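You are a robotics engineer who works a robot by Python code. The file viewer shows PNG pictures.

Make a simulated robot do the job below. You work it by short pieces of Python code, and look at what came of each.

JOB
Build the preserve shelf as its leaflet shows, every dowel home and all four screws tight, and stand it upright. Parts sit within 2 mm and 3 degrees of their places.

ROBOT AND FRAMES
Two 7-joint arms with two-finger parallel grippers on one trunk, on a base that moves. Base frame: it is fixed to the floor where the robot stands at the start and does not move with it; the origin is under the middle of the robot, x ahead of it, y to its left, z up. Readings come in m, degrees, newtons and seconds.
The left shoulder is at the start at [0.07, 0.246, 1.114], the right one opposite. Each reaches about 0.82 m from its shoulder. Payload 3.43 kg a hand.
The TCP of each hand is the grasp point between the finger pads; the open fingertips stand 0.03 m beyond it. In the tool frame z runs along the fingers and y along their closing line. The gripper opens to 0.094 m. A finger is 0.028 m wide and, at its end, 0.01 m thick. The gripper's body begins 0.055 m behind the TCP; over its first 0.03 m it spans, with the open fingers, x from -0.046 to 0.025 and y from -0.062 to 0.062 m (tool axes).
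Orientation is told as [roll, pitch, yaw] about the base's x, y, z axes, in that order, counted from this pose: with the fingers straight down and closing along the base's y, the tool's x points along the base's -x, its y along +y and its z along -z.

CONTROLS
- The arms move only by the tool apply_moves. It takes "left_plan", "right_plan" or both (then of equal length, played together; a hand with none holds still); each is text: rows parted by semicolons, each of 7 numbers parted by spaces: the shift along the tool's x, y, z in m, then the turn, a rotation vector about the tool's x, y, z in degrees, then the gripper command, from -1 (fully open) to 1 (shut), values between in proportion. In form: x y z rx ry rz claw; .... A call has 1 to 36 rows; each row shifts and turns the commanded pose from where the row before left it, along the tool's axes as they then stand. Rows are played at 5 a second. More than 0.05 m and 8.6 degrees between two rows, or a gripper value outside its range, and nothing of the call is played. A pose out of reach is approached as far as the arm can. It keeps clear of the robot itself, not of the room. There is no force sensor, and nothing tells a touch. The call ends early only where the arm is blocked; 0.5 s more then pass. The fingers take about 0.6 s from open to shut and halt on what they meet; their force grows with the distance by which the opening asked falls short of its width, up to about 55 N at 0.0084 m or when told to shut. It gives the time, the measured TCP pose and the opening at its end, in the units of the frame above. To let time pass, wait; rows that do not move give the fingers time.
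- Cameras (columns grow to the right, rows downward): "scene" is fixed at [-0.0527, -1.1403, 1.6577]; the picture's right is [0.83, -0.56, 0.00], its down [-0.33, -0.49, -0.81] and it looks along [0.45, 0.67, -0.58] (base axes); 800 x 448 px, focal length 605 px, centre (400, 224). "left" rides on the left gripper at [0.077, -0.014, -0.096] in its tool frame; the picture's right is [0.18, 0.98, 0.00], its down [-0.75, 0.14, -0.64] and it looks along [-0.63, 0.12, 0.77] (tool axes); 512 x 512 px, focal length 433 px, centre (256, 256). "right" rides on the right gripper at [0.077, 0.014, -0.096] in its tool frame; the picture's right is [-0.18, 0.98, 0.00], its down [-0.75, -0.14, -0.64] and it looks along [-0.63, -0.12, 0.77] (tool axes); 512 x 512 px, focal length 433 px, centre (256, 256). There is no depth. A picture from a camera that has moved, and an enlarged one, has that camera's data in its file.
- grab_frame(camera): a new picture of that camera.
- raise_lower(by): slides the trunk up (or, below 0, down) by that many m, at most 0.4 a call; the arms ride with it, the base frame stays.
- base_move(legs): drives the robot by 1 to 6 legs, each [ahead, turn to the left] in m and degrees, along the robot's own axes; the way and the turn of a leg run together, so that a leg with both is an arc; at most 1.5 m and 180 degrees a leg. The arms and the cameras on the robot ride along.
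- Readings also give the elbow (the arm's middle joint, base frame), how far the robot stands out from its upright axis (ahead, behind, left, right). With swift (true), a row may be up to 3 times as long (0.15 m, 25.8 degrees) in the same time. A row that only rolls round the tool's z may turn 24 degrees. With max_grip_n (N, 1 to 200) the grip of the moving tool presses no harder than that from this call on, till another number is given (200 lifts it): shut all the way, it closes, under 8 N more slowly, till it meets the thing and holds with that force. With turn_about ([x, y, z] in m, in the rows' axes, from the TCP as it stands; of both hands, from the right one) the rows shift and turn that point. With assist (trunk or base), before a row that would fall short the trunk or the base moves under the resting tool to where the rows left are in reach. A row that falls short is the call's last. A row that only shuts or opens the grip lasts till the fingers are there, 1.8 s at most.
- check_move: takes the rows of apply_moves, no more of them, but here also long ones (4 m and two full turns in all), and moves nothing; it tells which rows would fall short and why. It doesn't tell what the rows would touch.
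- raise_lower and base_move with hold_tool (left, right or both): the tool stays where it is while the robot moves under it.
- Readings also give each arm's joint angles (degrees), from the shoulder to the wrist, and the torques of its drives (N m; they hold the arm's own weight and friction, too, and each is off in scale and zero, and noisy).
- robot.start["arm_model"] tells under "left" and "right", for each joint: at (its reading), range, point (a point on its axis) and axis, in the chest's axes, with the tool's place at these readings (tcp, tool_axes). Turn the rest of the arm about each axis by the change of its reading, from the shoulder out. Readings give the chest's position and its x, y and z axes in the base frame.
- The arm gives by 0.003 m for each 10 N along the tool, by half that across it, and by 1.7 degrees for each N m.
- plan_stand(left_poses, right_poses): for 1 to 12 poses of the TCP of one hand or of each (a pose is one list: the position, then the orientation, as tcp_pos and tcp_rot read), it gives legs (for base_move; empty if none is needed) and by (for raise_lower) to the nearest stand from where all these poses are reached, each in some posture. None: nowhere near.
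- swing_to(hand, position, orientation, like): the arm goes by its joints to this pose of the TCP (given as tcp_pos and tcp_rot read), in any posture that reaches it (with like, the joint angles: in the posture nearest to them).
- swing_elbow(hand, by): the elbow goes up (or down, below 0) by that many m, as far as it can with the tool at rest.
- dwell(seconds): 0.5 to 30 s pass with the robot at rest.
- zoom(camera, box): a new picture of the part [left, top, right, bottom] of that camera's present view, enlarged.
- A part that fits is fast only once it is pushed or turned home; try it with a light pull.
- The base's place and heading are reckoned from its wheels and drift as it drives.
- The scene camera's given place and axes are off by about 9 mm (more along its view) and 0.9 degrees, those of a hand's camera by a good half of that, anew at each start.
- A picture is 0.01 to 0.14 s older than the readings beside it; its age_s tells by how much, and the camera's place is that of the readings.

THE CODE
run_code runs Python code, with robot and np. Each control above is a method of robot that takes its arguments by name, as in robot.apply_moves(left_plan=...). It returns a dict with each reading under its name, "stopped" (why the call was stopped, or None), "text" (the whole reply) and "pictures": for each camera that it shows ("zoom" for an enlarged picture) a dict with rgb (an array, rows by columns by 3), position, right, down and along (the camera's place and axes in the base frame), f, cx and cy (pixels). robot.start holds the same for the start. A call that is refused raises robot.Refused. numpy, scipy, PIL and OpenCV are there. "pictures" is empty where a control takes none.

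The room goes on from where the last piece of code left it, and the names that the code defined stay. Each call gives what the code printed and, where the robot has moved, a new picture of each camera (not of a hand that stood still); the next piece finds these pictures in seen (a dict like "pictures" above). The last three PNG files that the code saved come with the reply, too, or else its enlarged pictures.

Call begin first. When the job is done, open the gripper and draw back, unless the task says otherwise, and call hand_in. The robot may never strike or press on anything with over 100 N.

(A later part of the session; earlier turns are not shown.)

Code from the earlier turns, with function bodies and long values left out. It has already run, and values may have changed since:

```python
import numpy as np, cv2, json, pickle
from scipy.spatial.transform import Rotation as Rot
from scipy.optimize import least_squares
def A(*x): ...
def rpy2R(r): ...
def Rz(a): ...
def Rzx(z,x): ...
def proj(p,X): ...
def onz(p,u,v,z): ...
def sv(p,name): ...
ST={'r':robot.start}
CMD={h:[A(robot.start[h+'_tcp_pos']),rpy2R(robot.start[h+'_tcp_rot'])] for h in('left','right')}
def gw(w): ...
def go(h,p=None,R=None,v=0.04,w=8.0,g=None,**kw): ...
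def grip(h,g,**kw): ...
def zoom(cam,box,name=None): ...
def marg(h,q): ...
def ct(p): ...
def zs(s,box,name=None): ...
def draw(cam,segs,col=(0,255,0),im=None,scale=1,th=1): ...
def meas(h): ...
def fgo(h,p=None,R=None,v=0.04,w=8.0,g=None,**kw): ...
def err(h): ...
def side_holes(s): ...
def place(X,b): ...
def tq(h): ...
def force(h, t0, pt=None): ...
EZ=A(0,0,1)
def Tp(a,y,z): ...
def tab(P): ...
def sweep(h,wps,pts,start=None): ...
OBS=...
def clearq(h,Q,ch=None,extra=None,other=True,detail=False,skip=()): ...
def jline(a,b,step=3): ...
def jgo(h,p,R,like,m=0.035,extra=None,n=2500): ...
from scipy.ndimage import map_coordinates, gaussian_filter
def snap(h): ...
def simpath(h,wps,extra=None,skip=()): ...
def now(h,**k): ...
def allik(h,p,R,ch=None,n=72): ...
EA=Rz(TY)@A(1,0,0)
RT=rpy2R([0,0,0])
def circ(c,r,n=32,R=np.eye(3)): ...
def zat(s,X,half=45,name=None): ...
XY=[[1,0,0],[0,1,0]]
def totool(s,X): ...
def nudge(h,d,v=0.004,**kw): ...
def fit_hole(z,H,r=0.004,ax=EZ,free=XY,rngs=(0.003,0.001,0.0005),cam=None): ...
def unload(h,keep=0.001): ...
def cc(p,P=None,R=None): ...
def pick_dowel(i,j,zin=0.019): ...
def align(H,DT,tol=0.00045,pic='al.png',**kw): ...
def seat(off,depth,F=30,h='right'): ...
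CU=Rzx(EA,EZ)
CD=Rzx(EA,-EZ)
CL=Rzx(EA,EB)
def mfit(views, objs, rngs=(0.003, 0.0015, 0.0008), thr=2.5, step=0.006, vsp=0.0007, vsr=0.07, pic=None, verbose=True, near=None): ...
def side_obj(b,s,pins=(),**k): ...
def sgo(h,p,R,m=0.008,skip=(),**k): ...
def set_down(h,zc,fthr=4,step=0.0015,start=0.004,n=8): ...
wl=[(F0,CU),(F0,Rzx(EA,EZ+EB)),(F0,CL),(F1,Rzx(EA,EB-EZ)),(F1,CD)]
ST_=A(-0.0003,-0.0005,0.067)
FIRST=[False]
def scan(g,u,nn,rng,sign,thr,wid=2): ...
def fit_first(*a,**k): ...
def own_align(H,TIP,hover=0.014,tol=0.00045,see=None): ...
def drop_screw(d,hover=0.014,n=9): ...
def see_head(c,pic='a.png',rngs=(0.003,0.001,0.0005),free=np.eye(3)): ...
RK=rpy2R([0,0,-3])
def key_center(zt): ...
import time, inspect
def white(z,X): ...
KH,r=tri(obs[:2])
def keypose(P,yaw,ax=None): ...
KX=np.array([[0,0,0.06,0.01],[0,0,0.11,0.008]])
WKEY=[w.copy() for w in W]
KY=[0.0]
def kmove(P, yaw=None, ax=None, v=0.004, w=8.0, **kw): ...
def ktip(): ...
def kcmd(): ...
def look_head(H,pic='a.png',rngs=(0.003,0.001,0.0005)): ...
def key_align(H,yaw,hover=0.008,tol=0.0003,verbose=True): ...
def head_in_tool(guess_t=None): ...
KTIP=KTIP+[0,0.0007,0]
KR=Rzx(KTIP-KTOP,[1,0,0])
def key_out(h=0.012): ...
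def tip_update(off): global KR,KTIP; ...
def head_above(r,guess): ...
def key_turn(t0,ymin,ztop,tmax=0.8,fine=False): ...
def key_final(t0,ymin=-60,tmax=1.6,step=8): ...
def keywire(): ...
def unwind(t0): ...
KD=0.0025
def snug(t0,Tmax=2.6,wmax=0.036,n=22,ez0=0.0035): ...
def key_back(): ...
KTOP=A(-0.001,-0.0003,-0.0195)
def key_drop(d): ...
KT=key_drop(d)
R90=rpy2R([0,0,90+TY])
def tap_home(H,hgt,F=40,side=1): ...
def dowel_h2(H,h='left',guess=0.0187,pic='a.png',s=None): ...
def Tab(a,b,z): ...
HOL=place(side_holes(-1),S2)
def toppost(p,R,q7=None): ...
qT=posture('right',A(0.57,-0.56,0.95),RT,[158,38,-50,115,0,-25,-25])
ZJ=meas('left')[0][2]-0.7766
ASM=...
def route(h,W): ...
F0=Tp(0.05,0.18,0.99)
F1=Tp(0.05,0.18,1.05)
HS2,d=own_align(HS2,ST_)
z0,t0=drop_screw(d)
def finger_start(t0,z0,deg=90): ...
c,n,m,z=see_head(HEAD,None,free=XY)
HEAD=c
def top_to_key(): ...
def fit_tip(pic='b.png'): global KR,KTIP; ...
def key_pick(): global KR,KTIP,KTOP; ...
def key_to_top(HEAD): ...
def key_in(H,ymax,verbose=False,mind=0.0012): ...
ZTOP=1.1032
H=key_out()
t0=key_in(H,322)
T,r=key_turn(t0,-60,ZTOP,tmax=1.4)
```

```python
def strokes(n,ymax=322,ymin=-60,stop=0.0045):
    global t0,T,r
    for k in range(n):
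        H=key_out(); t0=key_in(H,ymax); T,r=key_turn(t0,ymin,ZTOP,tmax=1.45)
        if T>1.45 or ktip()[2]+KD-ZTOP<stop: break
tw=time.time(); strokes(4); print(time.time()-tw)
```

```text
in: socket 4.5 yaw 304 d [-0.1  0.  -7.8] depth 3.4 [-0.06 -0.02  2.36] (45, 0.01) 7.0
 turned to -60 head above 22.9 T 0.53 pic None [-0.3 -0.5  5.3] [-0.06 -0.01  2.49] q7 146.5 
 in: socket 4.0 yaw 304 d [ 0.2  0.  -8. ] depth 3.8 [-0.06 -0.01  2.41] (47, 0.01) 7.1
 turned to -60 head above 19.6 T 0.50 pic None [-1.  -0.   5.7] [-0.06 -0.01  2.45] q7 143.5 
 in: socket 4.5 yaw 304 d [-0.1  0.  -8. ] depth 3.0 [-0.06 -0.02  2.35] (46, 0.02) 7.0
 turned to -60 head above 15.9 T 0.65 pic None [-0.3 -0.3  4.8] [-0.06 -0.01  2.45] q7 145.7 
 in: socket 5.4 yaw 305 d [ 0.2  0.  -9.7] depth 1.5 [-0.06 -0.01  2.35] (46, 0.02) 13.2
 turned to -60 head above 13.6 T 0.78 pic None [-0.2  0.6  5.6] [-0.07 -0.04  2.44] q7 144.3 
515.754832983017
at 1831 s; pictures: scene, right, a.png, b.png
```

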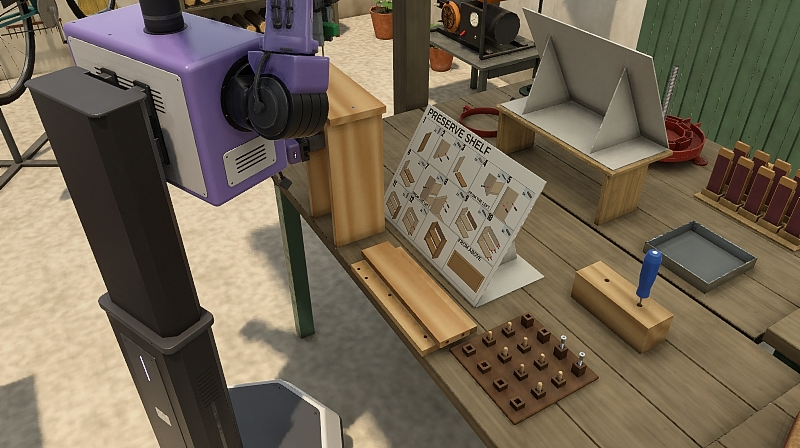

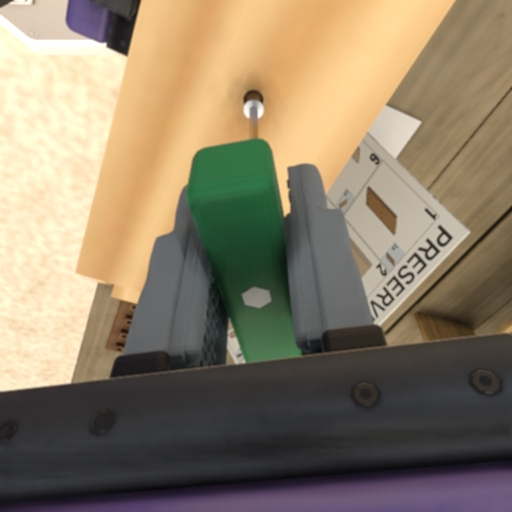

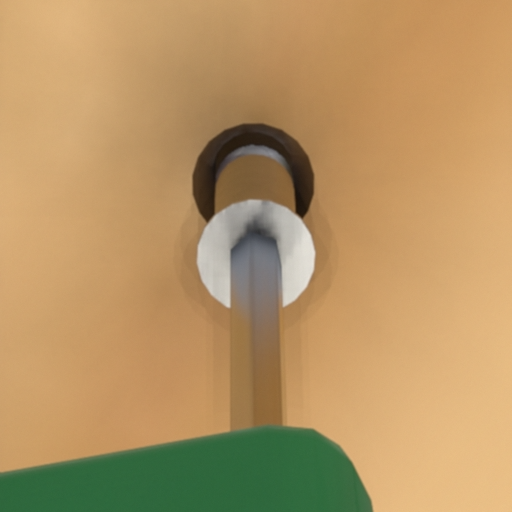

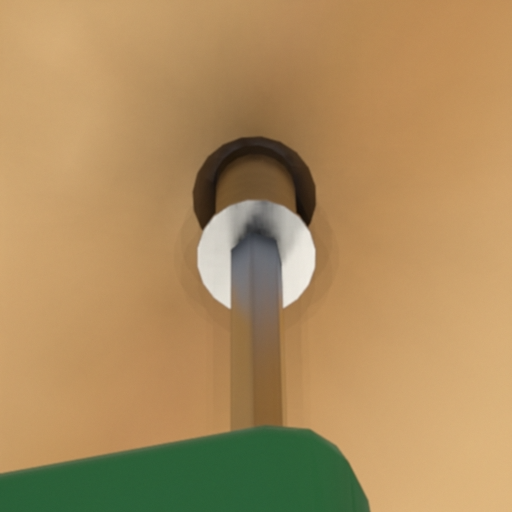

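```python
strokes(4); print(err('left'),ST['r']['left_width'])
```

```text
in: socket 5.2 yaw 305 d [-0.2 -0.3 -7.2] depth 2.1 [-0.07 -0.03  2.38] (44, 0.01) 11.3
 turned to -60 head above 10.1 T 0.86 pic 9.8 [ 0.1 -0.6  5.1] [-0.07 -0.02  2.48] q7 144.4 
 in: socket 6.0 yaw 306 d [ 0.   0.1 -6.9] depth 2.4 [-0.07  0.    2.42] (44, 0.02) 10.1
 turned to -60 head above 7.7 T 0.92 pic 6.8 [-1.4  0.1  5.4] [-0.07  0.01  2.46] q7 145.4 
 in: socket 6.5 yaw 307 d [-0.1  0.1 -8.4] depth 2.4 [-0.07  0.03  2.43] (45, 0.02) 7.5
 turned to -60 head above 5.8 T 1.09 pic 3.8 [0.7 1.6 6.5] [-0.07 -0.01  2.43] q7 142.6 
 in: socket 5.8 yaw 306 d [-0.1  0.2 -8.4] depth 4.1 [-0.07  0.01  2.35] (45, 0.02) 6.2
 turned to -60 head above 1.0 T 1.14 pic 0.7 [ 0.1 -1.1  5.7] [-0.07  0.11  2.72] q7 143.8 [(266, 1.08), (226, 1.05), (186, 1.09), (146, 1.09), (106, 1.13), (66, 1.12), (26, 1.1), (14, 1.13), (2, 1.07), (-10, 1.07), (-22, 1.13), (-34, 1.13), (-46, 1.16), (-58, 1.16), (-60, 1.14)]
(array([1.1347, 0.6671, 1.9492]), array([-0.3919, -0.6508, -1.7077])) 0.02
at 1958 s; pictures: scene, right, a.png, b.png
```

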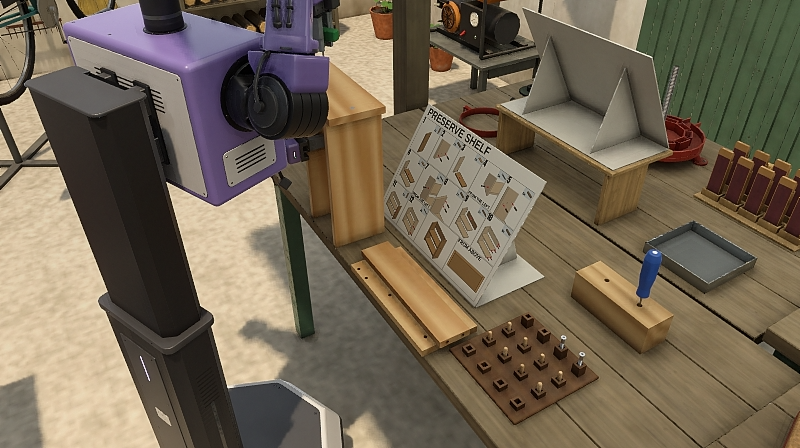

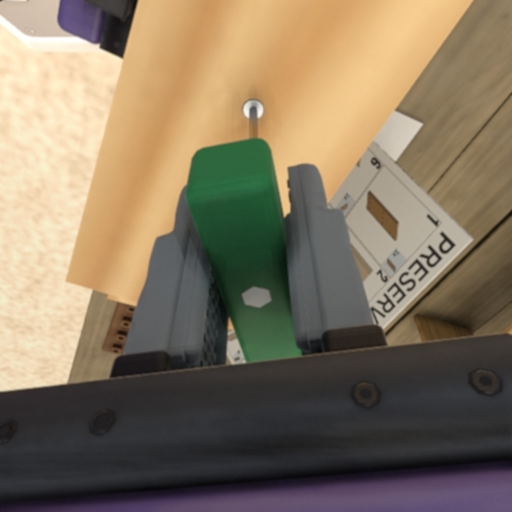

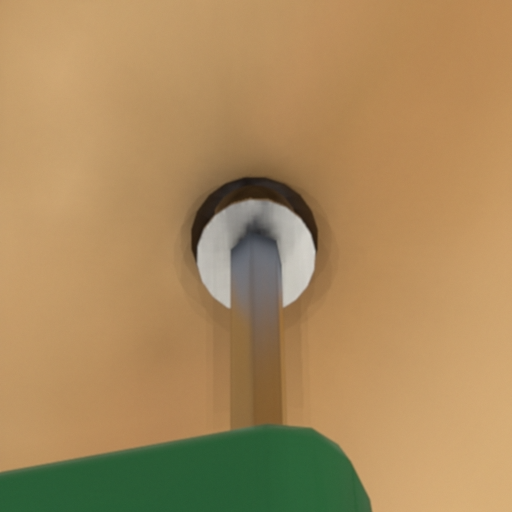

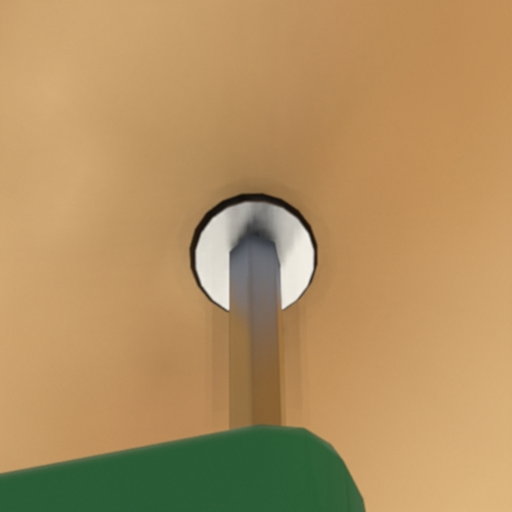

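```python
H=key_out(); t0=key_in(H,322); T,r=key_final(t0,tmax=1.55)
if T>1.55: snug(t0,2.6,n=30)
r=head_in_tool(); print('pic',head_above(r,0.0),r[0]*1000); sv(r[3],'b.png')
```

```text
 in: socket 8.2 yaw 308 d [-0.2  0.1 -8.2] depth 1.5 [-0.07  0.09  2.63] (44, 0.03) 10.4
[(300, 1.1, -1.6, 25.7), (292, 1.18, -1.6, 25.7), (284, 1.19, -1.6, 25.7), (276, 1.2, -1.6, 25.7), (268, 1.21, -1.6, 25.7), (260, 1.08, -1.7, 25.7), (252, 1.24, -1.8, 25.7), (244, 1.23, -1.7, 25.7), (236, 1.18, -1.8, 25.7), (228, 1.08, -1.8, 25.7), (220, 1.2, -1.8, 25.7), (212, 1.2, -1.8, 25.7), (204, 1.2, -2.0, 25.7), (196, 1.23, -1.9, 25.7), (188, 1.34, -1.9, 25.7), (180, 1.39, -2.0, 25.7), (172, 1.5, -2.2, 25.7), (164, 2.03, -2.6, 25.9)]
pic -0.00023421261381247773 [-0.0671 -0.7737  1.487 ]
161.2 2.1 [-0.3 -0.6 -2.9] 0.0259 0.02 [-0.7  0.1  6.2]
158.2 2.26 [-0.3 -0.6 -3.2] 0.0259 0.0205 [-1.  -0.3  5.3]
155.2 2.14 [-0.3 -0.6 -3.4] 0.0269 0.0205 [-1.2 -1.2  4.6]
152.2 2.1 [-0.4 -0.6 -3.4] 0.027 0.0206 [-1.1 -1.1  4. ]
149.2 2.19 [-0.5 -0.6 -3.4] 0.0275 0.0205 [-0.3 -0.1  3.7]
146.2 2.44 [-0.5 -0.7 -3.5] 0.0286 0.0206 [-0.4 -0.4  3.5]
143.2 2.38 [-0.5 -0.6 -3.6] 0.0286 0.0206 [-0.9 -0.3  3. ]
140.2 2.52 [-0.5 -0.7 -3.8] 0.0298 0.0206 [-2.   0.5  3.2]
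137.2 2.77 [-0.5 -0.7 -4. ] 0.0308 0.0207 [-1.2  0.4  3.4]
pic -0.00026141638103143583 [-0.0671 -0.5725  3.0129]
at 1998 s; pictures: scene, right, left, a.png, b.png
```

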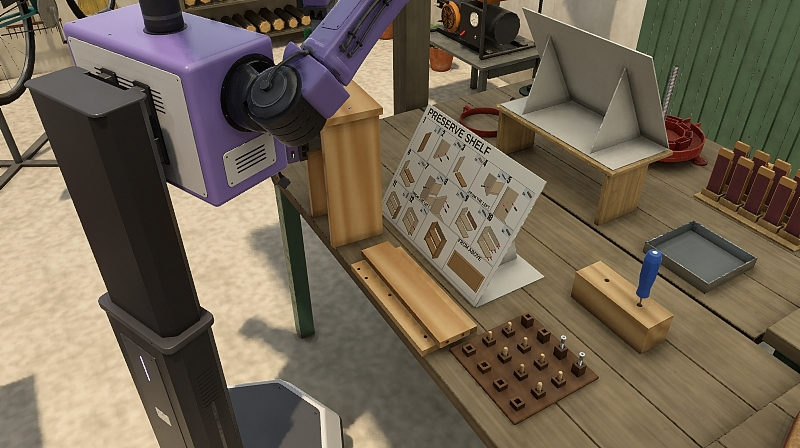

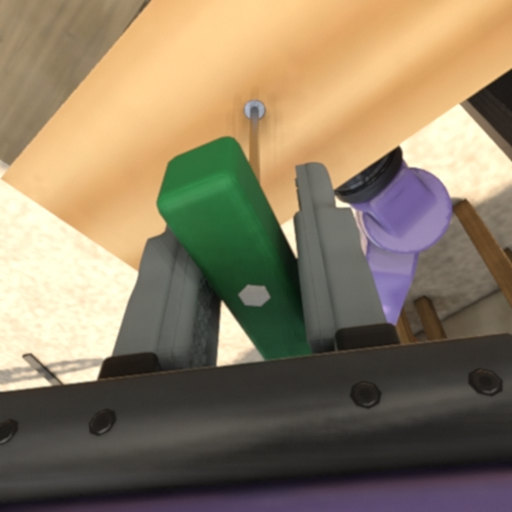

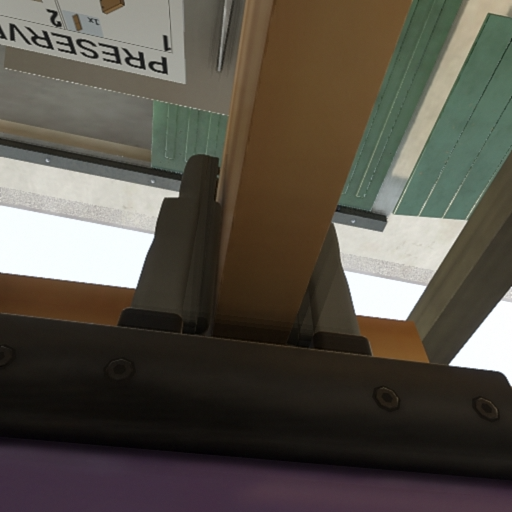

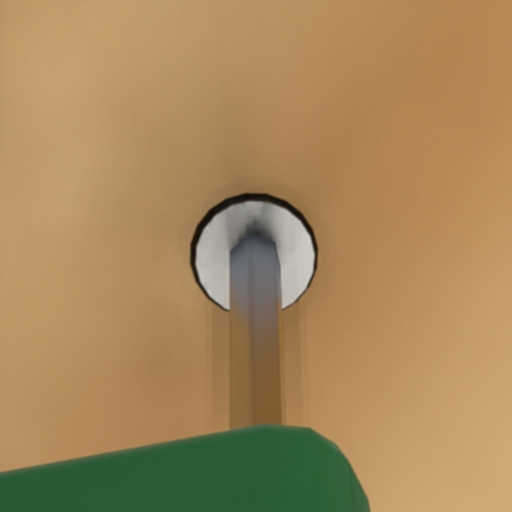

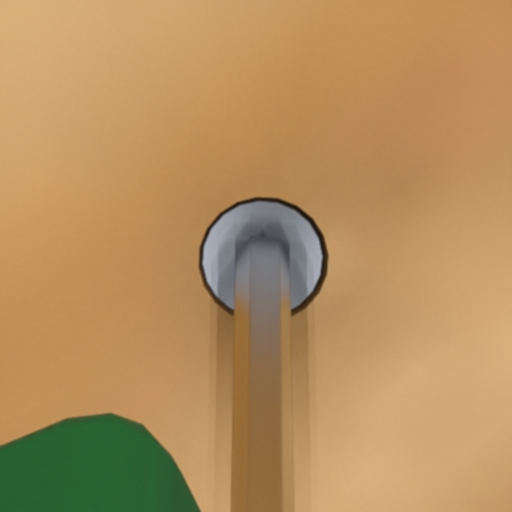

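```python
def key_home_approach():
    unwind(t0); H=key_out(0.02); c,a,q,d,nm,z=look_head(H,None); print('socket',a); kmove(kcmd()+[0,0,0.05],0,v=0.01); key_back()
def key_to_block():
    sgo('right',A(0.78,-0.56,1.16),RT,skip=('tools',)); KY[0]=-3
    sgo('right',*keypose(KH+[0,0,0.045],-3),skip=('tools',),v=0.02); fit_tip()
    for k in range(5):
        s=snap('right'); z=zat(s,KH,43); c,n,m=fit_first([cc(z)],KH,EZ,[(0,0.00543)],XY,(0.004,0.0012,0.0008),sign=-1,chan=0,open_end=False,thr=2.0)
        d=CMD['right'][1]@(totool(s,c)-KTIP); print(c,n,m,(d*1000).round(1))
        if k>0 and np.hypot(*d[:2])<0.0007: break
        kmove(kcmd()+(d+[0,0,0.016] if k==0 else d*[.6,.6,0]),v=0.008)
    sv(draw(cc(z),[circ(c,0.00543)]),'a.png'); return d
key_home_approach(); d=key_to_block()
```

```text
unwound at 158.2 -0.01 0.0255
socket 40.445417694807304
[159.6, 12.4, 38.0, 90.6, 6.9, -96.9, 88.4]
right q [150.5, 42.8, 43.3, 93.8, -14.4, -110.2, 89.0] elbow [0.465, -0.4549, 1.4416] (array([ 1.3448,  0.6453, -0.0638]), array([-0.1117,  0.2068,  0.1924]))
right q [156.3, 58.8, 23.7, 91.8, -29.3, -103.9, 66.9] elbow [0.4449, -0.5225, 1.3929] (array([-0.9444, -0.2628, -0.4531]), array([ 0.042, -0.143, -0.298]))
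tip [  2.7556   0.4182 114.363 ] 20 0.19
[ 0.8165 -0.5874  0.8306] 48 0.01 [  0.4   0.3 -44.9]
[ 0.8163 -0.5876  0.8306] 48 0.02 [ -0.6  -0.4 -16.4]
[ 0.8163 -0.5876  0.8306] 48 0.03 [ -0.5  -0.6 -16.4]
[ 0.8165 -0.5878  0.8306] 47 0.03 [  0.1   0.3 -16.2]
at 2022 s; pictures: scene, right, left, b.png, a.png
```

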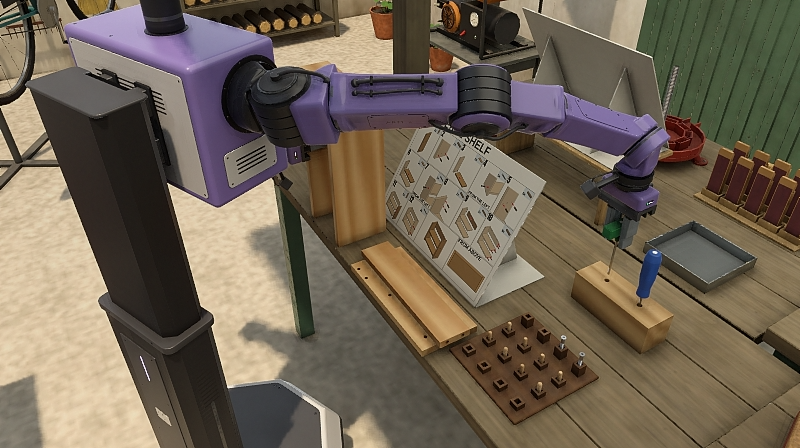

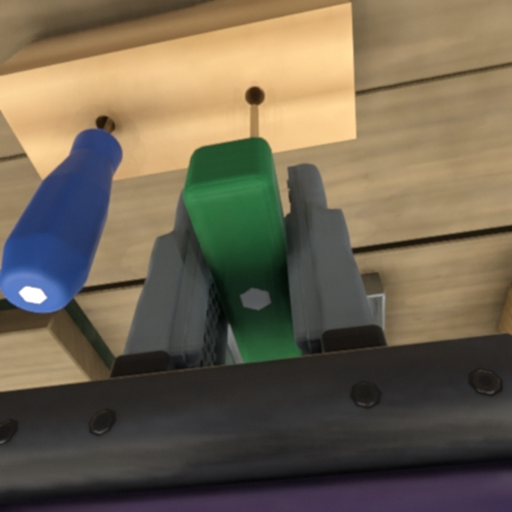

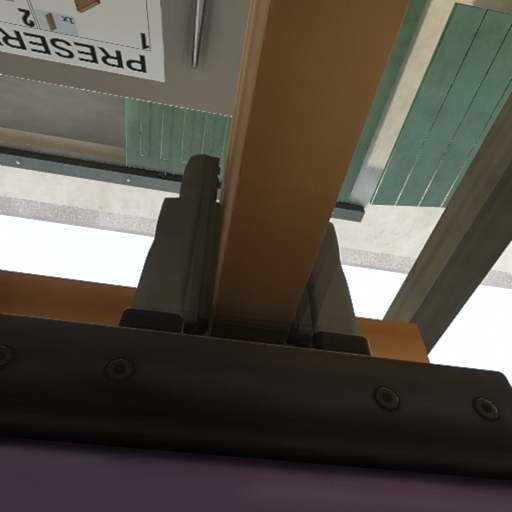

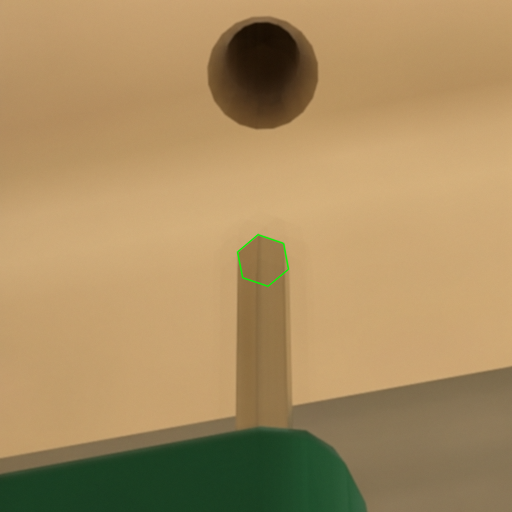

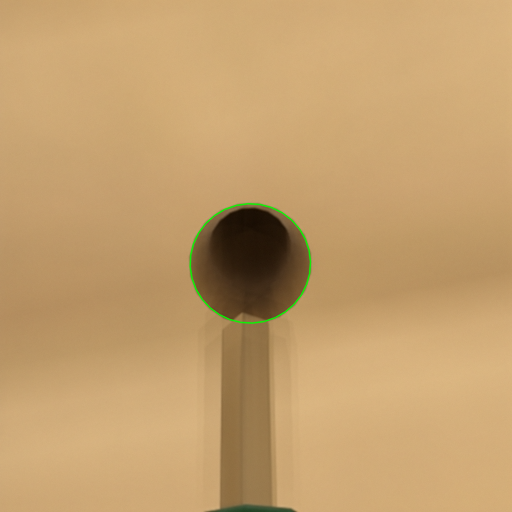

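```python
KT=key_drop(d)
sgo('right',A(0.80,-0.58,1.03),RT,skip=('tools',))
jgo('right',A(0.57,-0.56,0.95),RT,qT,m=0.05)
asm=OBS.pop('asm'); s1b=OBS.pop('s1')
def best2(h,p,R,skip=('table',),other=False):
    Q=allik(h,p,R,n=72)
    if not len(Q): print('    none'); return
    cl=clearq(h,Q,other=other,skip=skip); s=np.minimum(marg(h,Q).min(1),cl*500)
    for nm,m in [('s- w-',(Q[:,1]<90)&(Q[:,5]<0)),('s- w+',(Q[:,1]<90)&(Q[:,5]>0)),('s+ w-',(Q[:,1]>90)&(Q[:,5]<0)),('s+ w+',(Q[:,1]>90)&(Q[:,5]>0))]:
        if m.any():
            j=np.where(m)[0][s[m].argmax()]
            if s[j]>5: print('   ',nm,Q[j].round(),'marg',marg(h,Q[j]).min().round(),'clear',cl[j].round(3))
for b in (-0.125,-0.03):
    for nm,R,z in (('CU',CU,0.90),('CD',CD,0.94)):
        print(b,nm); best2('right',Tab(0.016-0.024,b,z),R)
OBS['asm']=asm; OBS['s1']=s1b
```

```text
0.8309 [-0.  -0.6 -0.7] 44.2
0.8151 [ 0.2 -2.   0.3] 41.7
0.7993 [ 0.7 -0.8  0.4] 39.1
0.7835 [ 0.1 -1.4  1.3] 36.1
0.7677 [ 1.2 -0.8  1.3] 31.5
blob [  160   157   129   113 10418]
top [ 0.8156 -0.5883  0.8971]
goal [155.  38. -50. 115.   0. -24. -27.] 0.0 {'leaflet': 0.081, 'table': 0.137, 'tray': 0.095, 'tools': 0.161, 'post': 0.929, 'riser': 0.403, 'bench': 0.32, 's1': 0.12, 'asm': 0.317, 'chest': 0.193, 'col': 0.224, 'other': 0.446}
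plan clear 0.033 want 0.032 tcp box [ 0.57 -0.59  0.95] [ 0.8  -0.56  1.04]
right q [155.3, 37.9, -49.9, 114.8, -0.5, -24.5, -26.6]
-0.125 CU
    s- w- [  -8.   27.  104.  108.  134. -124.  -37.] marg 30.0 clear 0.056
    s- w+ [  -3.   28.  100.  108. -134.  131.   53.] marg 30.0 clear 0.056
-0.125 CD
    s- w- [  -7.   28.  104.  116.  134. -126.  138.] marg 28.0 clear 0.072
    s- w+ [  -2.   29.   99.  116. -136.  132. -135.] marg 28.0 clear 0.072
-0.03 CU
    s- w- [  -3.    9.  105.   93.  132. -121.  -42.] marg 32.0 clear 0.078
    s- w+ [   1.   10.  102.   93. -131.  126.   52.] marg 33.0 clear 0.078
-0.03 CD
    s- w- [  -3.   10.  105.  101.  132. -122.  131.] marg 32.0 clear 0.071
    s- w+ [   1.   11.  101.  101. -132.  127. -136.] marg 32.0 clear 0.071
at 2039 s; pictures: scene, right, a.png
```

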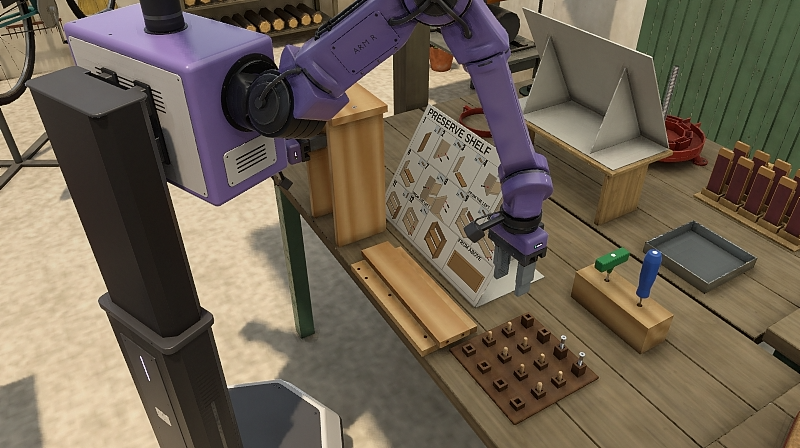

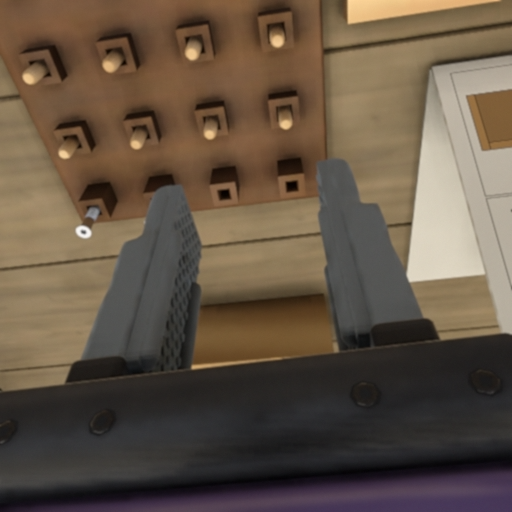

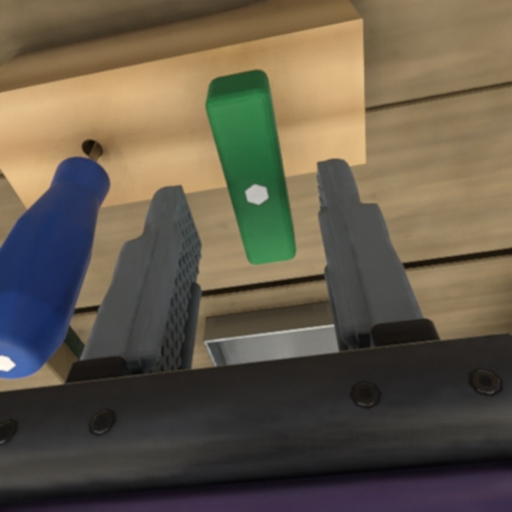

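```python
OBS.pop('asm')
p=CMD['left'][0]; PD=Tp(0.074-0.0169,-0.018,0.0)
bk=[(A(p[0],p[1],1.005),CD),(F1,CD),(F1,wl[3][1]),(F1,CL),(F0+[0,0,0.02],wl[1][1]),(F0,CU),(A(PD[0],PD[1],0.92),CU)]
fgo('left',*bk[0],v=0.005); print(err('left'))
for w in bk[1:]:
    sweep('left',[w],ASM); fgo('left',*w,v=0.02,w=5); print(ST['r']['left_joint angles'],ST['r']['left_width'],err('left')[1].round(1))
set_down('left',0.7766+ZJ,fthr=8,n=10); unload('left',0.0005)
PA=meas('left'); print(PA[0])
grip('left',gw(0.04)); go('left'); fgo('left',CMD['left'][0]-EA*0.04,None,v=0.008); fgo('left',CMD['left'][0]-EA*0.07,None,v=0.015); print(ST['r']['left_joint angles'],now('left'))
```

```text
(array([1.0134, 2.2256, 0.4388]), array([-0.0538, -0.2772, -0.0463]))
leaflet 0.035 chest 0.151 zmin 0.792
[12.6, 67.7, 124.4, 135.0, 134.7, -47.8, 118.6] 0.0203 [-0.1 -0.2 -0.1]
leaflet 0.055 chest 0.181 zmin 0.787
[21.4, 69.3, 115.3, 134.7, 135.2, -51.1, 77.8] 0.0202 [-0.5 -0.4 -0.1]
leaflet 0.084 chest 0.183 zmin 0.795
[28.1, 70.4, 108.5, 134.9, 136.5, -53.2, 34.6] 0.0202 [-0.3 -0.2  0. ]
leaflet 0.078 chest 0.192 zmin 0.802
[30.5, 67.1, 100.6, 128.1, 128.6, -55.8, -2.6] 0.0202 [-0.4 -0.4 -0.2]
leaflet 0.074 chest 0.192 zmin 0.802
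[35.3, 65.6, 93.8, 125.1, 127.3, -58.3, -43.6] 0.0203 [-0.5 -0.3 -0.2]
leaflet 0.032 chest 0.189 zmin 0.793
[24.0, 29.1, 89.3, 107.3, 129.0, -74.8, -56.6] 0.0203 [ 0.1 -0.3 -0.1]
down: cmd -2.0 [ 1.3  1.1 10.6] [1.9 0.6 2.8]
[ 0.5065 -0.0192  0.8875]
[13.4, 36.4, 82.9, 110.4, 117.6, -84.3, -47.4] {'leaflet': 0.209, 'table': 0.094, 'tray': 0.449, 'tools': 0.597, 'post': 0.635, 'riser': 0.596, 'bench': 0.866, 's1': 0.143, 'chest': 0.068, 'col': 0.098, 'other': 0.445}
at 2065 s; pictures: scene, left
```

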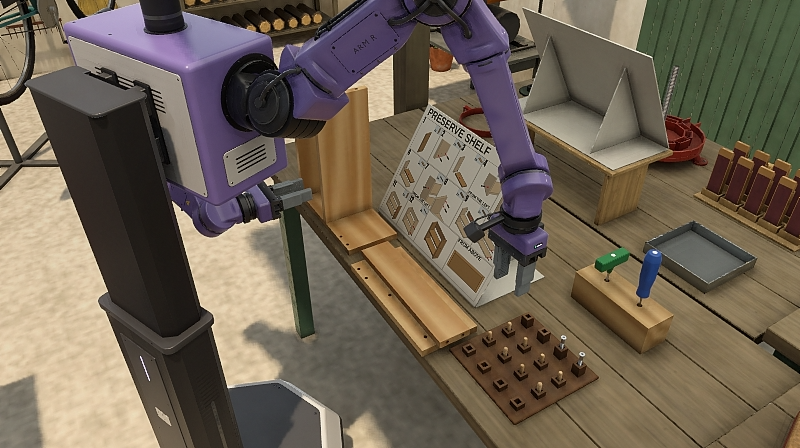

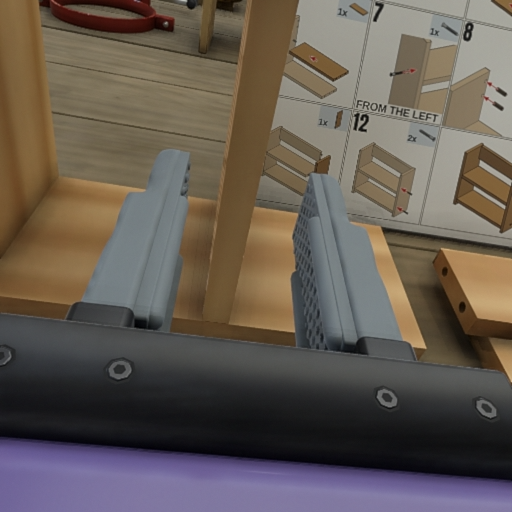

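```python
grip('left',-1)
RV=Rz(-12)@CU
sgo('left',A(0.39,-0.04,0.85),CU,v=0.02); sgo('left',A(0.34,-0.085,0.805),RV,v=0.02); sL1=snap('left'); print(ST['r']['left_joint angles'],now('left'))
S2=A(0.5242,-0.003,0.7766,-2.5)
def asm_obj(b,pins=(),rail=False,**k):
    o=side_obj(b,-1,pins,**k); o.holes=[h_ for h_ in o.holes if h_[0][1]<-0.05]
    o.boxes+=[(A(0,y,0.164),A(.065,.008,.164)) for y in(0.122,-0.018)]
    if rail: o.boxes.append((A(-0.057,-0.11,0.164),A(.008,.035,.164))); o.holes=[]
    return o
def asm_obs():
    global HOL
    HOL=place(side_holes(-1),S2)
    for nm,i in (('shA',1),('shB',4)): t=tab(HOL[i]); OBS[nm]=(A(t[0]-0.066,t[1]-0.009,0.76),A(t[0]+0.066,t[1]+0.009,1.105))
def upd_S2(O):
    global S2
    S2=A(*O[0][:2],0.7766,Rot.from_matrix(O[1]).as_rotvec(degrees=True)[2]); asm_obs(); print('S2',S2)
O=mfit([[sL1]],[asm_obj(S2,sp=A(0.003,0.003,0.0001),sr=A(0.01,0.01,0.5))],rngs=(0.005,0.002,0.001),pic='a.png'); upd_S2(O[0])
sgo('right',A(0.55,-0.55,0.90),RT,skip=('tray',)); pick_dowel(1,0)
def from_tray90(H):
    for p,R in [([0.54,-0.48,0.89],RT),([0.52,-0.35,0.89],rpy2R([0,0,45])),([0.48,-0.22,0.89],R90),(A(H[0],H[1],0.885),R90)]:
        sgo('right',A(p),R,skip=('tray',))
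    print(ST['r']['right_joint angles'],now('right'))
from_tray90(HOL[7])
```

```text
[10.6, 25.8, 74.7, 89.4, 106.5, -83.3, -35.8] {'leaflet': 0.201, 'table': 0.061, 'tray': 0.375, 'tools': 0.567, 'post': 0.697, 'riser': 0.637, 'bench': 0.797, 's1': 0.082, 'chest': 0.144, 'col': 0.041, 'other': 0.438}
 fit: [(0, 0, 0, 138, 70)]
  obj 0 d [ 1.61  1.1  -0.03  0.   -0.    0.03] sd [0.76 0.72 0.1  0.01 0.01 0.11]
S2 [ 0.5258 -0.0019  0.7766 -2.4658]
picked at [ 0.5477 -0.5436  0.796 ] t [-0.6 -1.6 40.8] [-0.7 -0.3 18.4] w 0.0059
[126.2, -8.0, 20.9, 128.5, 78.1, 13.9, -133.2] {'leaflet': 0.146, 'table': 0.071, 'tray': 0.303, 'tools': 0.409, 'post': 0.634, 'riser': 0.479, 'bench': 0.694, 's1': 0.066, 'shA': 0.187, 'shB': 0.047, 'chest': 0.085, 'col': 0.133, 'other': 0.091}
at 2084 s; pictures: scene, right, left, a.png, pick.png
```

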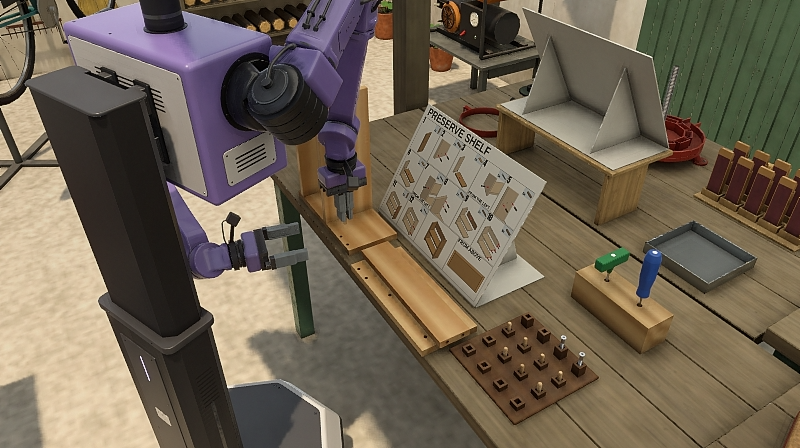

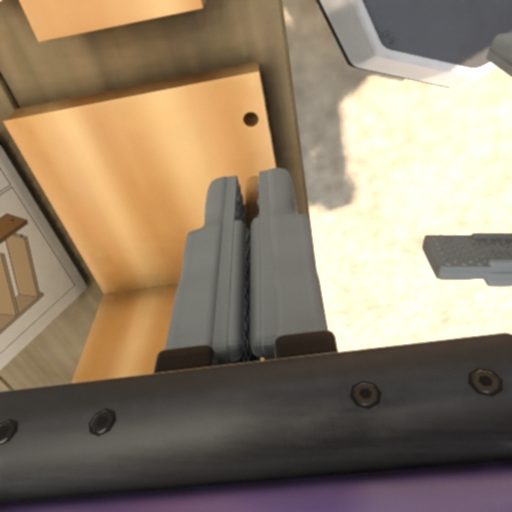

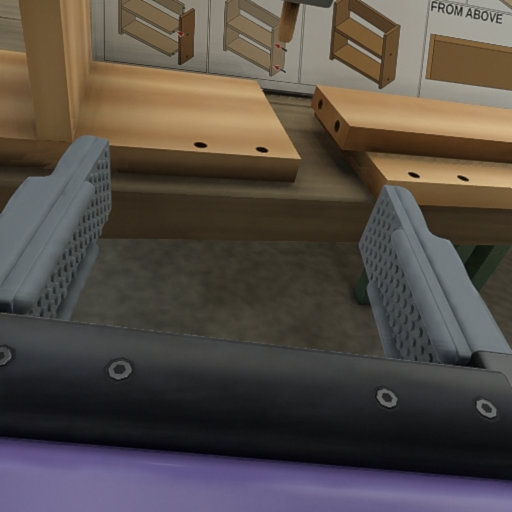

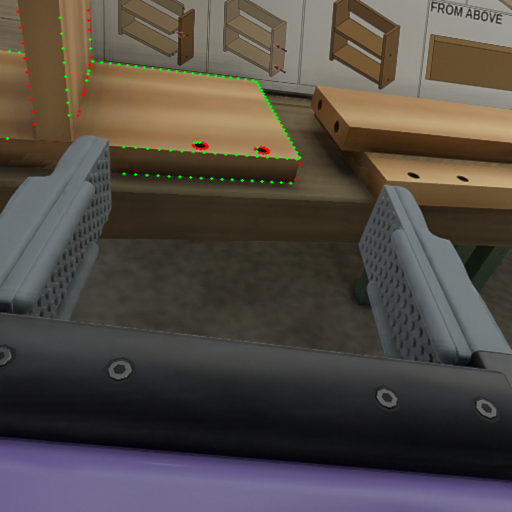

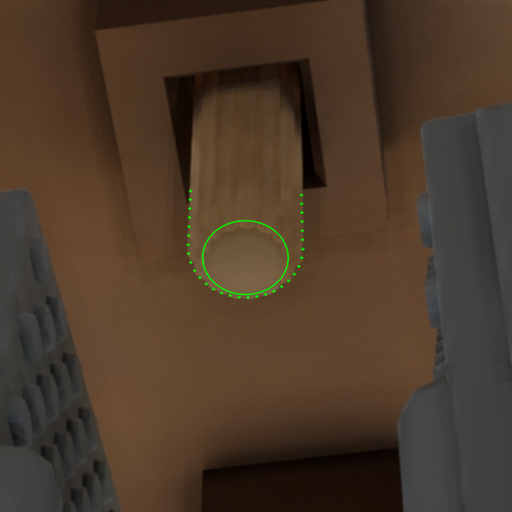

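```python
sR=snap('right'); c,n,m=fit_hole(zat(sR,HOL[7],43),HOL[7],rngs=(0.004,0.0012,0.0005)); print(c-HOL[7],n,m); HR7=c
def dowel_in(H,guess=0.0187,depth=0.0112):
    sgo('right',H+[0,0,0.061],R90,v=0.012,skip=('table','s1'))
    off,DT=align(H,A(0,-0.0006,0.0478)); seat(off,depth)
    h=dowel_h2(H,guess=guess); tap_home(H,h); h2=dowel_h2(H,guess=guess); return h2
dowel_in(HR7); print(now('right'),ST['r']['right_joint angles'])
```

```text
[ 0.001 -0.001  0.   ] 48 0.09
 off [ -0.96   0.18 -13.08] HR-HL [-0.2 -0.6  1.5] tip [-0.6 -0.8 47.9] (43, 0.06, 48, 0.05, 35, 0.05)
 off [ 0.42 -0.65 -7.76] HR-HL [-0.1 -0.2  1.9] tip [-0.7 -0.6 47.9] (32, 0.03, 48, 0.05, 35, 0.07)
 off [ 0.16 -0.45 -7.6 ] HR-HL [-0.1 -0.3  1.8] tip [-0.7 -0.6 48. ] (32, 0.03, 48, 0.05, 35, 0.06)
 off [-0.09  0.58 -7.6 ] HR-HL [-0.1 -0.2  1.8] tip [-0.7 -0.6 48. ] (28, 0.02, 48, 0.05, 35, 0.06)
 off [-0.38  0.51 -7.37] HR-HL [-0.1 -0.2  1.6] tip [-0.7 -0.6 47.9] (27, 0.02, 48, 0.05, 35, 0.06)
 off [-0.51 -0.22 -7.37] HR-HL [0.  0.1 1.5] tip [-0.9 -0.7 48.3] (29, 0.02, 48, 0.06, 35, 0.05)
 off [-0.07 -0.56 -7.28] HR-HL [0.1 0.3 1.6] tip [-1.  -0.7 48.5] (31, 0.02, 48, 0.06, 35, 0.06)
 entry depth 4.4 [ 2.  -2.1  2.9]
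 depth 12.4 [ 3.6 -3.5 29. ] [1.3 0.1 9.5]
dowel proud 18.94 35 0.06 13
 press (39.7, np.float64(-0.3)) f [ 1.6 -2.1 39.7] e [ 0.9 -0.9 13.6]
dowel proud 18.95 35 0.06 13
{'leaflet': 0.128, 'table': 0.043, 'tray': 0.29, 'tools': 0.405, 'post': 0.631, 'riser': 0.461, 'bench': 0.695, 's1': 0.043, 'shA': 0.186, 'shB': 0.046, 'chest': 0.087, 'col': 0.139, 'other': 0.088} [120.3, -8.2, 19.2, 124.4, 69.8, 15.3, -127.3]
at 2108 s; pictures: scene, right, al.png, a.png
```

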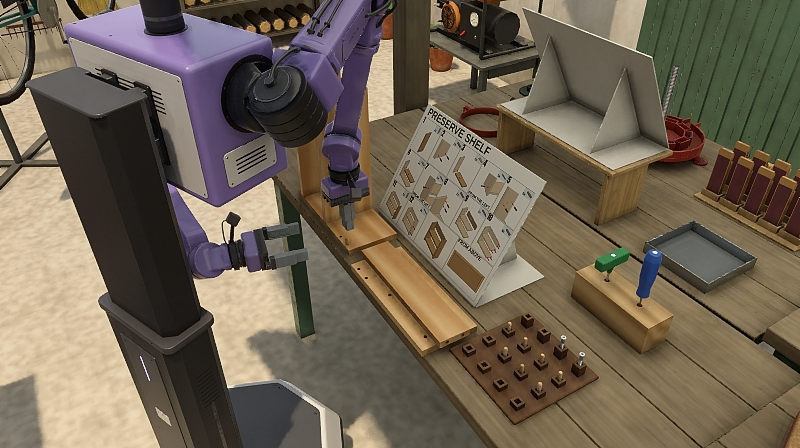

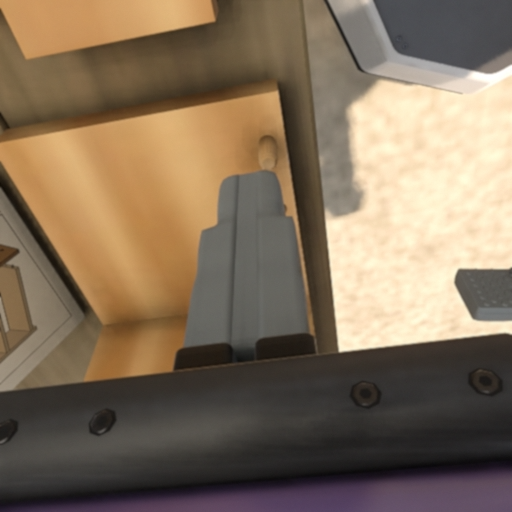

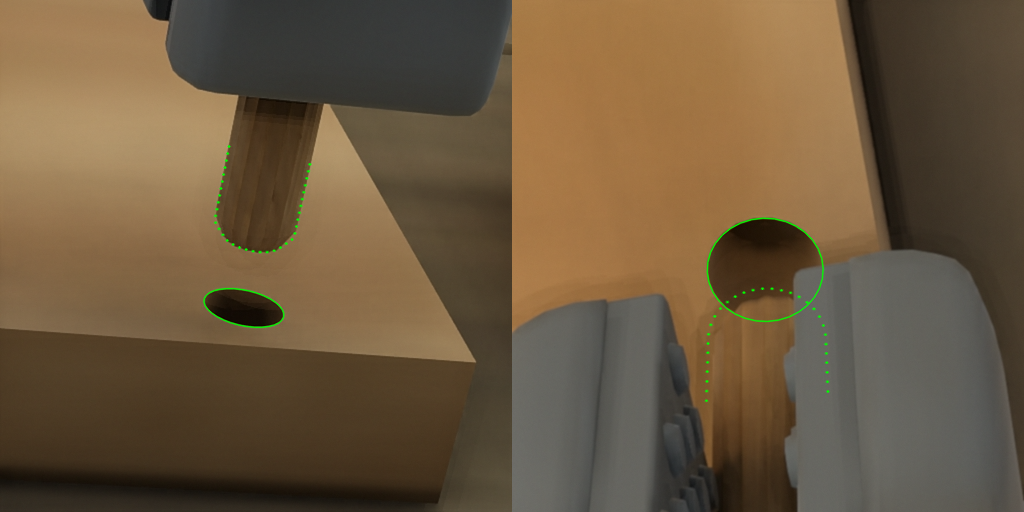

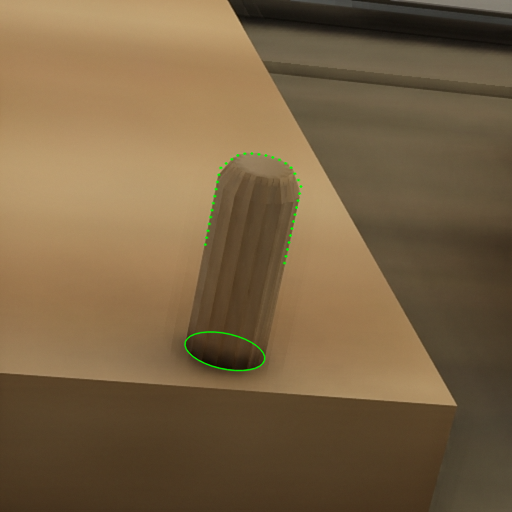

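```python
def to_tray90():
    p=CMD['right'][0]
    for p,R in [([p[0],p[1],max(p[2],0.885)],CMD['right'][1]),([0.48,-0.22,0.89],R90),([0.52,-0.35,0.89],rpy2R([0,0,45])),([0.54,-0.48,0.89],RT)]:
        sgo('right',A(p),R,skip=('tray',))
    print(ST['r']['right_joint angles'])
to_tray90(); sgo('right',A(0.55,-0.58,0.89),RT,skip=('tray',)); pick_dowel(1,1); from_tray90(HOL[7])
print(simpath('right',[(A(HOL[6][0],HOL[6][1],0.885),R90)]))
sgo('right',HOL[6]+[0.001,-0.012,0.108],R90,v=0.005); print(now('right'),ST['r']['right_elbow'])
z1=zoom('scene',[290,70,420,215],'b.png')
```

```text
[130.9, 25.8, -37.2, 123.7, 79.2, -15.9, -93.1]
picked at [ 0.5455 -0.5912  0.796 ] t [-0.4 -0.6 40.8] [-0.5 -0.4 18.1] w 0.0059
[125.9, -6.5, 21.8, 128.4, 80.4, 16.2, -137.3] {'leaflet': 0.148, 'table': 0.072, 'tray': 0.307, 'tools': 0.412, 'post': 0.633, 'riser': 0.476, 'bench': 0.697, 's1': 0.067, 'shA': 0.183, 'shB': 0.043, 'chest': 0.089, 'col': 0.137, 'other': 0.091}
{'leaflet': 0.148, 'table': 0.072, 'tray': 0.32, 'tools': 0.423, 'post': 0.607, 'riser': 0.473, 'bench': 0.7, 's1': 0.077, 'shA': 0.149, 'shB': 0.009, 'chest': 0.086, 'col': 0.135, 'other': 0.083}
{'leaflet': 0.146, 'table': 0.071, 'tray': 0.326, 'tools': 0.426, 'post': 0.615, 'riser': 0.473, 'bench': 0.699, 's1': 0.08, 'shA': 0.161, 'shB': 0.021, 'chest': 0.088, 'col': 0.137, 'other': 0.089} [0.4981, -0.1992, 1.3926]
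at 2130 s; pictures: scene, right, pick.png, b.png
```

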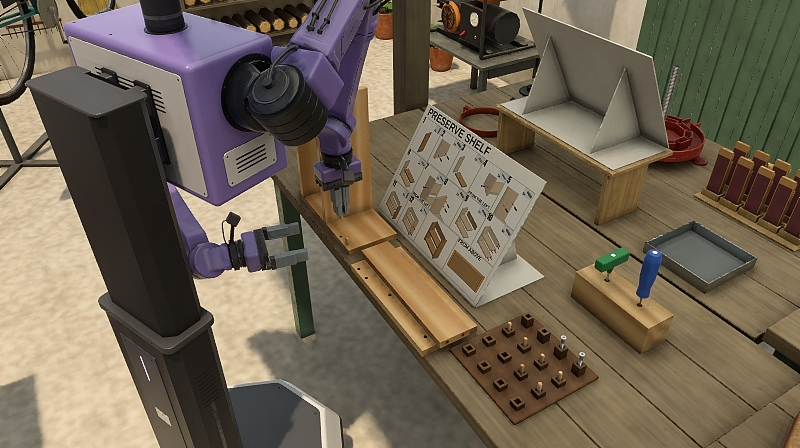

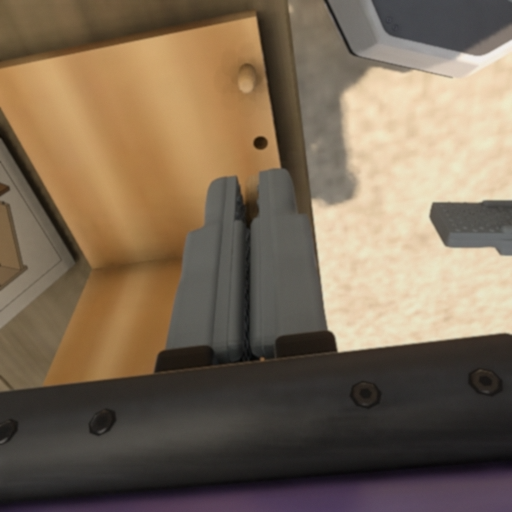

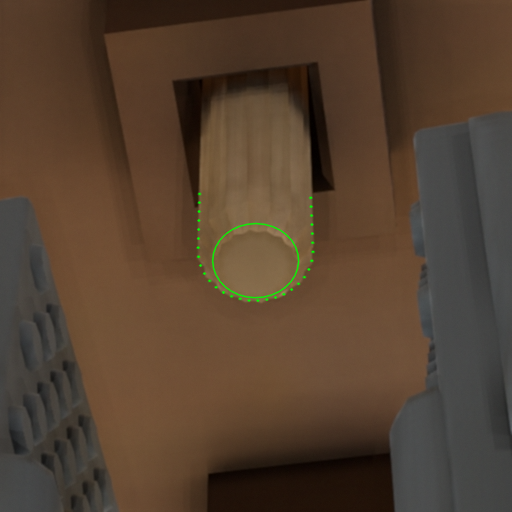

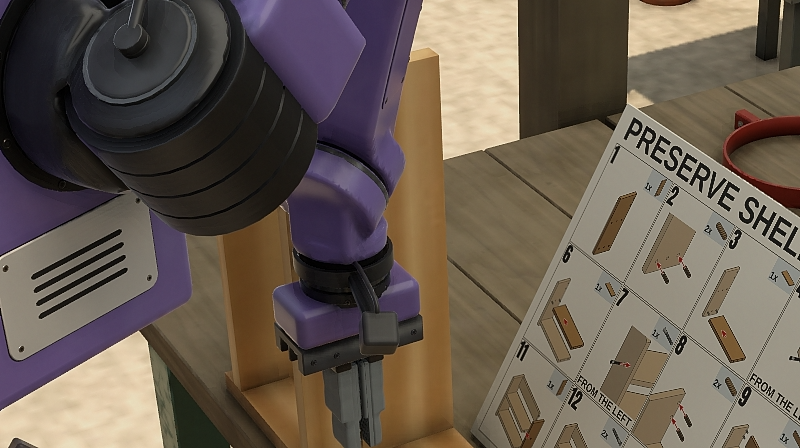

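```python
sR=snap('right'); c,n,m=fit_hole(zat(sR,HOL[6],43),HOL[6],rngs=(0.004,0.0012,0.0005)); print(c-HOL[6],n,m); HR6=c
fgo('right',HR6+[0,0,0.061],R90,v=0.008); print(err('right'))
dowel_in(HR6); print(now('right'),ST['r']['right_joint angles'])
```

```text
[ 0.0014 -0.0002  0.    ] 48 0.07
(array([-0.0023,  0.7836, -0.5068]), array([-0.141 , -0.0339, -0.0261]))
 off [ -1.07  -0.7  -11.7 ] HR-HL [-0.1 -0.5  0.8] tip [-0.6 -0.7 48.6] (48, 0.06, 48, 0.05, 36, 0.07)
 off [-0.64 -0.07 -8.74] HR-HL [-0.1 -0.6  0.7] tip [-0.7 -0.6 48.8] (32, 0.02, 48, 0.05, 36, 0.07)
 off [-0.48  0.1  -8.55] HR-HL [-0.1 -0.4  0.8] tip [-0.9 -0.6 48.9] (30, 0.02, 48, 0.05, 36, 0.07)
 off [-0.02 -0.22 -8.51] HR-HL [-0.  -0.1  0.6] tip [-0.9 -0.6 49.1] (32, 0.02, 48, 0.05, 36, 0.06)
 entry depth 5.0 [ 0.4 -0.6  2.4]
 depth 11.9 [-1.  -1.8 17.1] [-0.5 -0.6  6.1]
dowel proud 20.69 35 0.1 13
 press (41.1, np.float64(-1.8)) f [ 3.3 -1.3 41.1] e [ 0.4  0.5 13.6]
dowel proud 19.13 35 0.1 13
{'leaflet': 0.127, 'table': 0.042, 'tray': 0.323, 'tools': 0.431, 'post': 0.603, 'riser': 0.456, 'bench': 0.697, 's1': 0.071, 'shA': 0.149, 'shB': 0.009, 'chest': 0.087, 'col': 0.14, 'other': 0.078} [117.8, -8.3, 23.7, 118.8, 85.5, 19.8, -144.1]
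at 2152 s; pictures: scene, right, al.png, a.png
```

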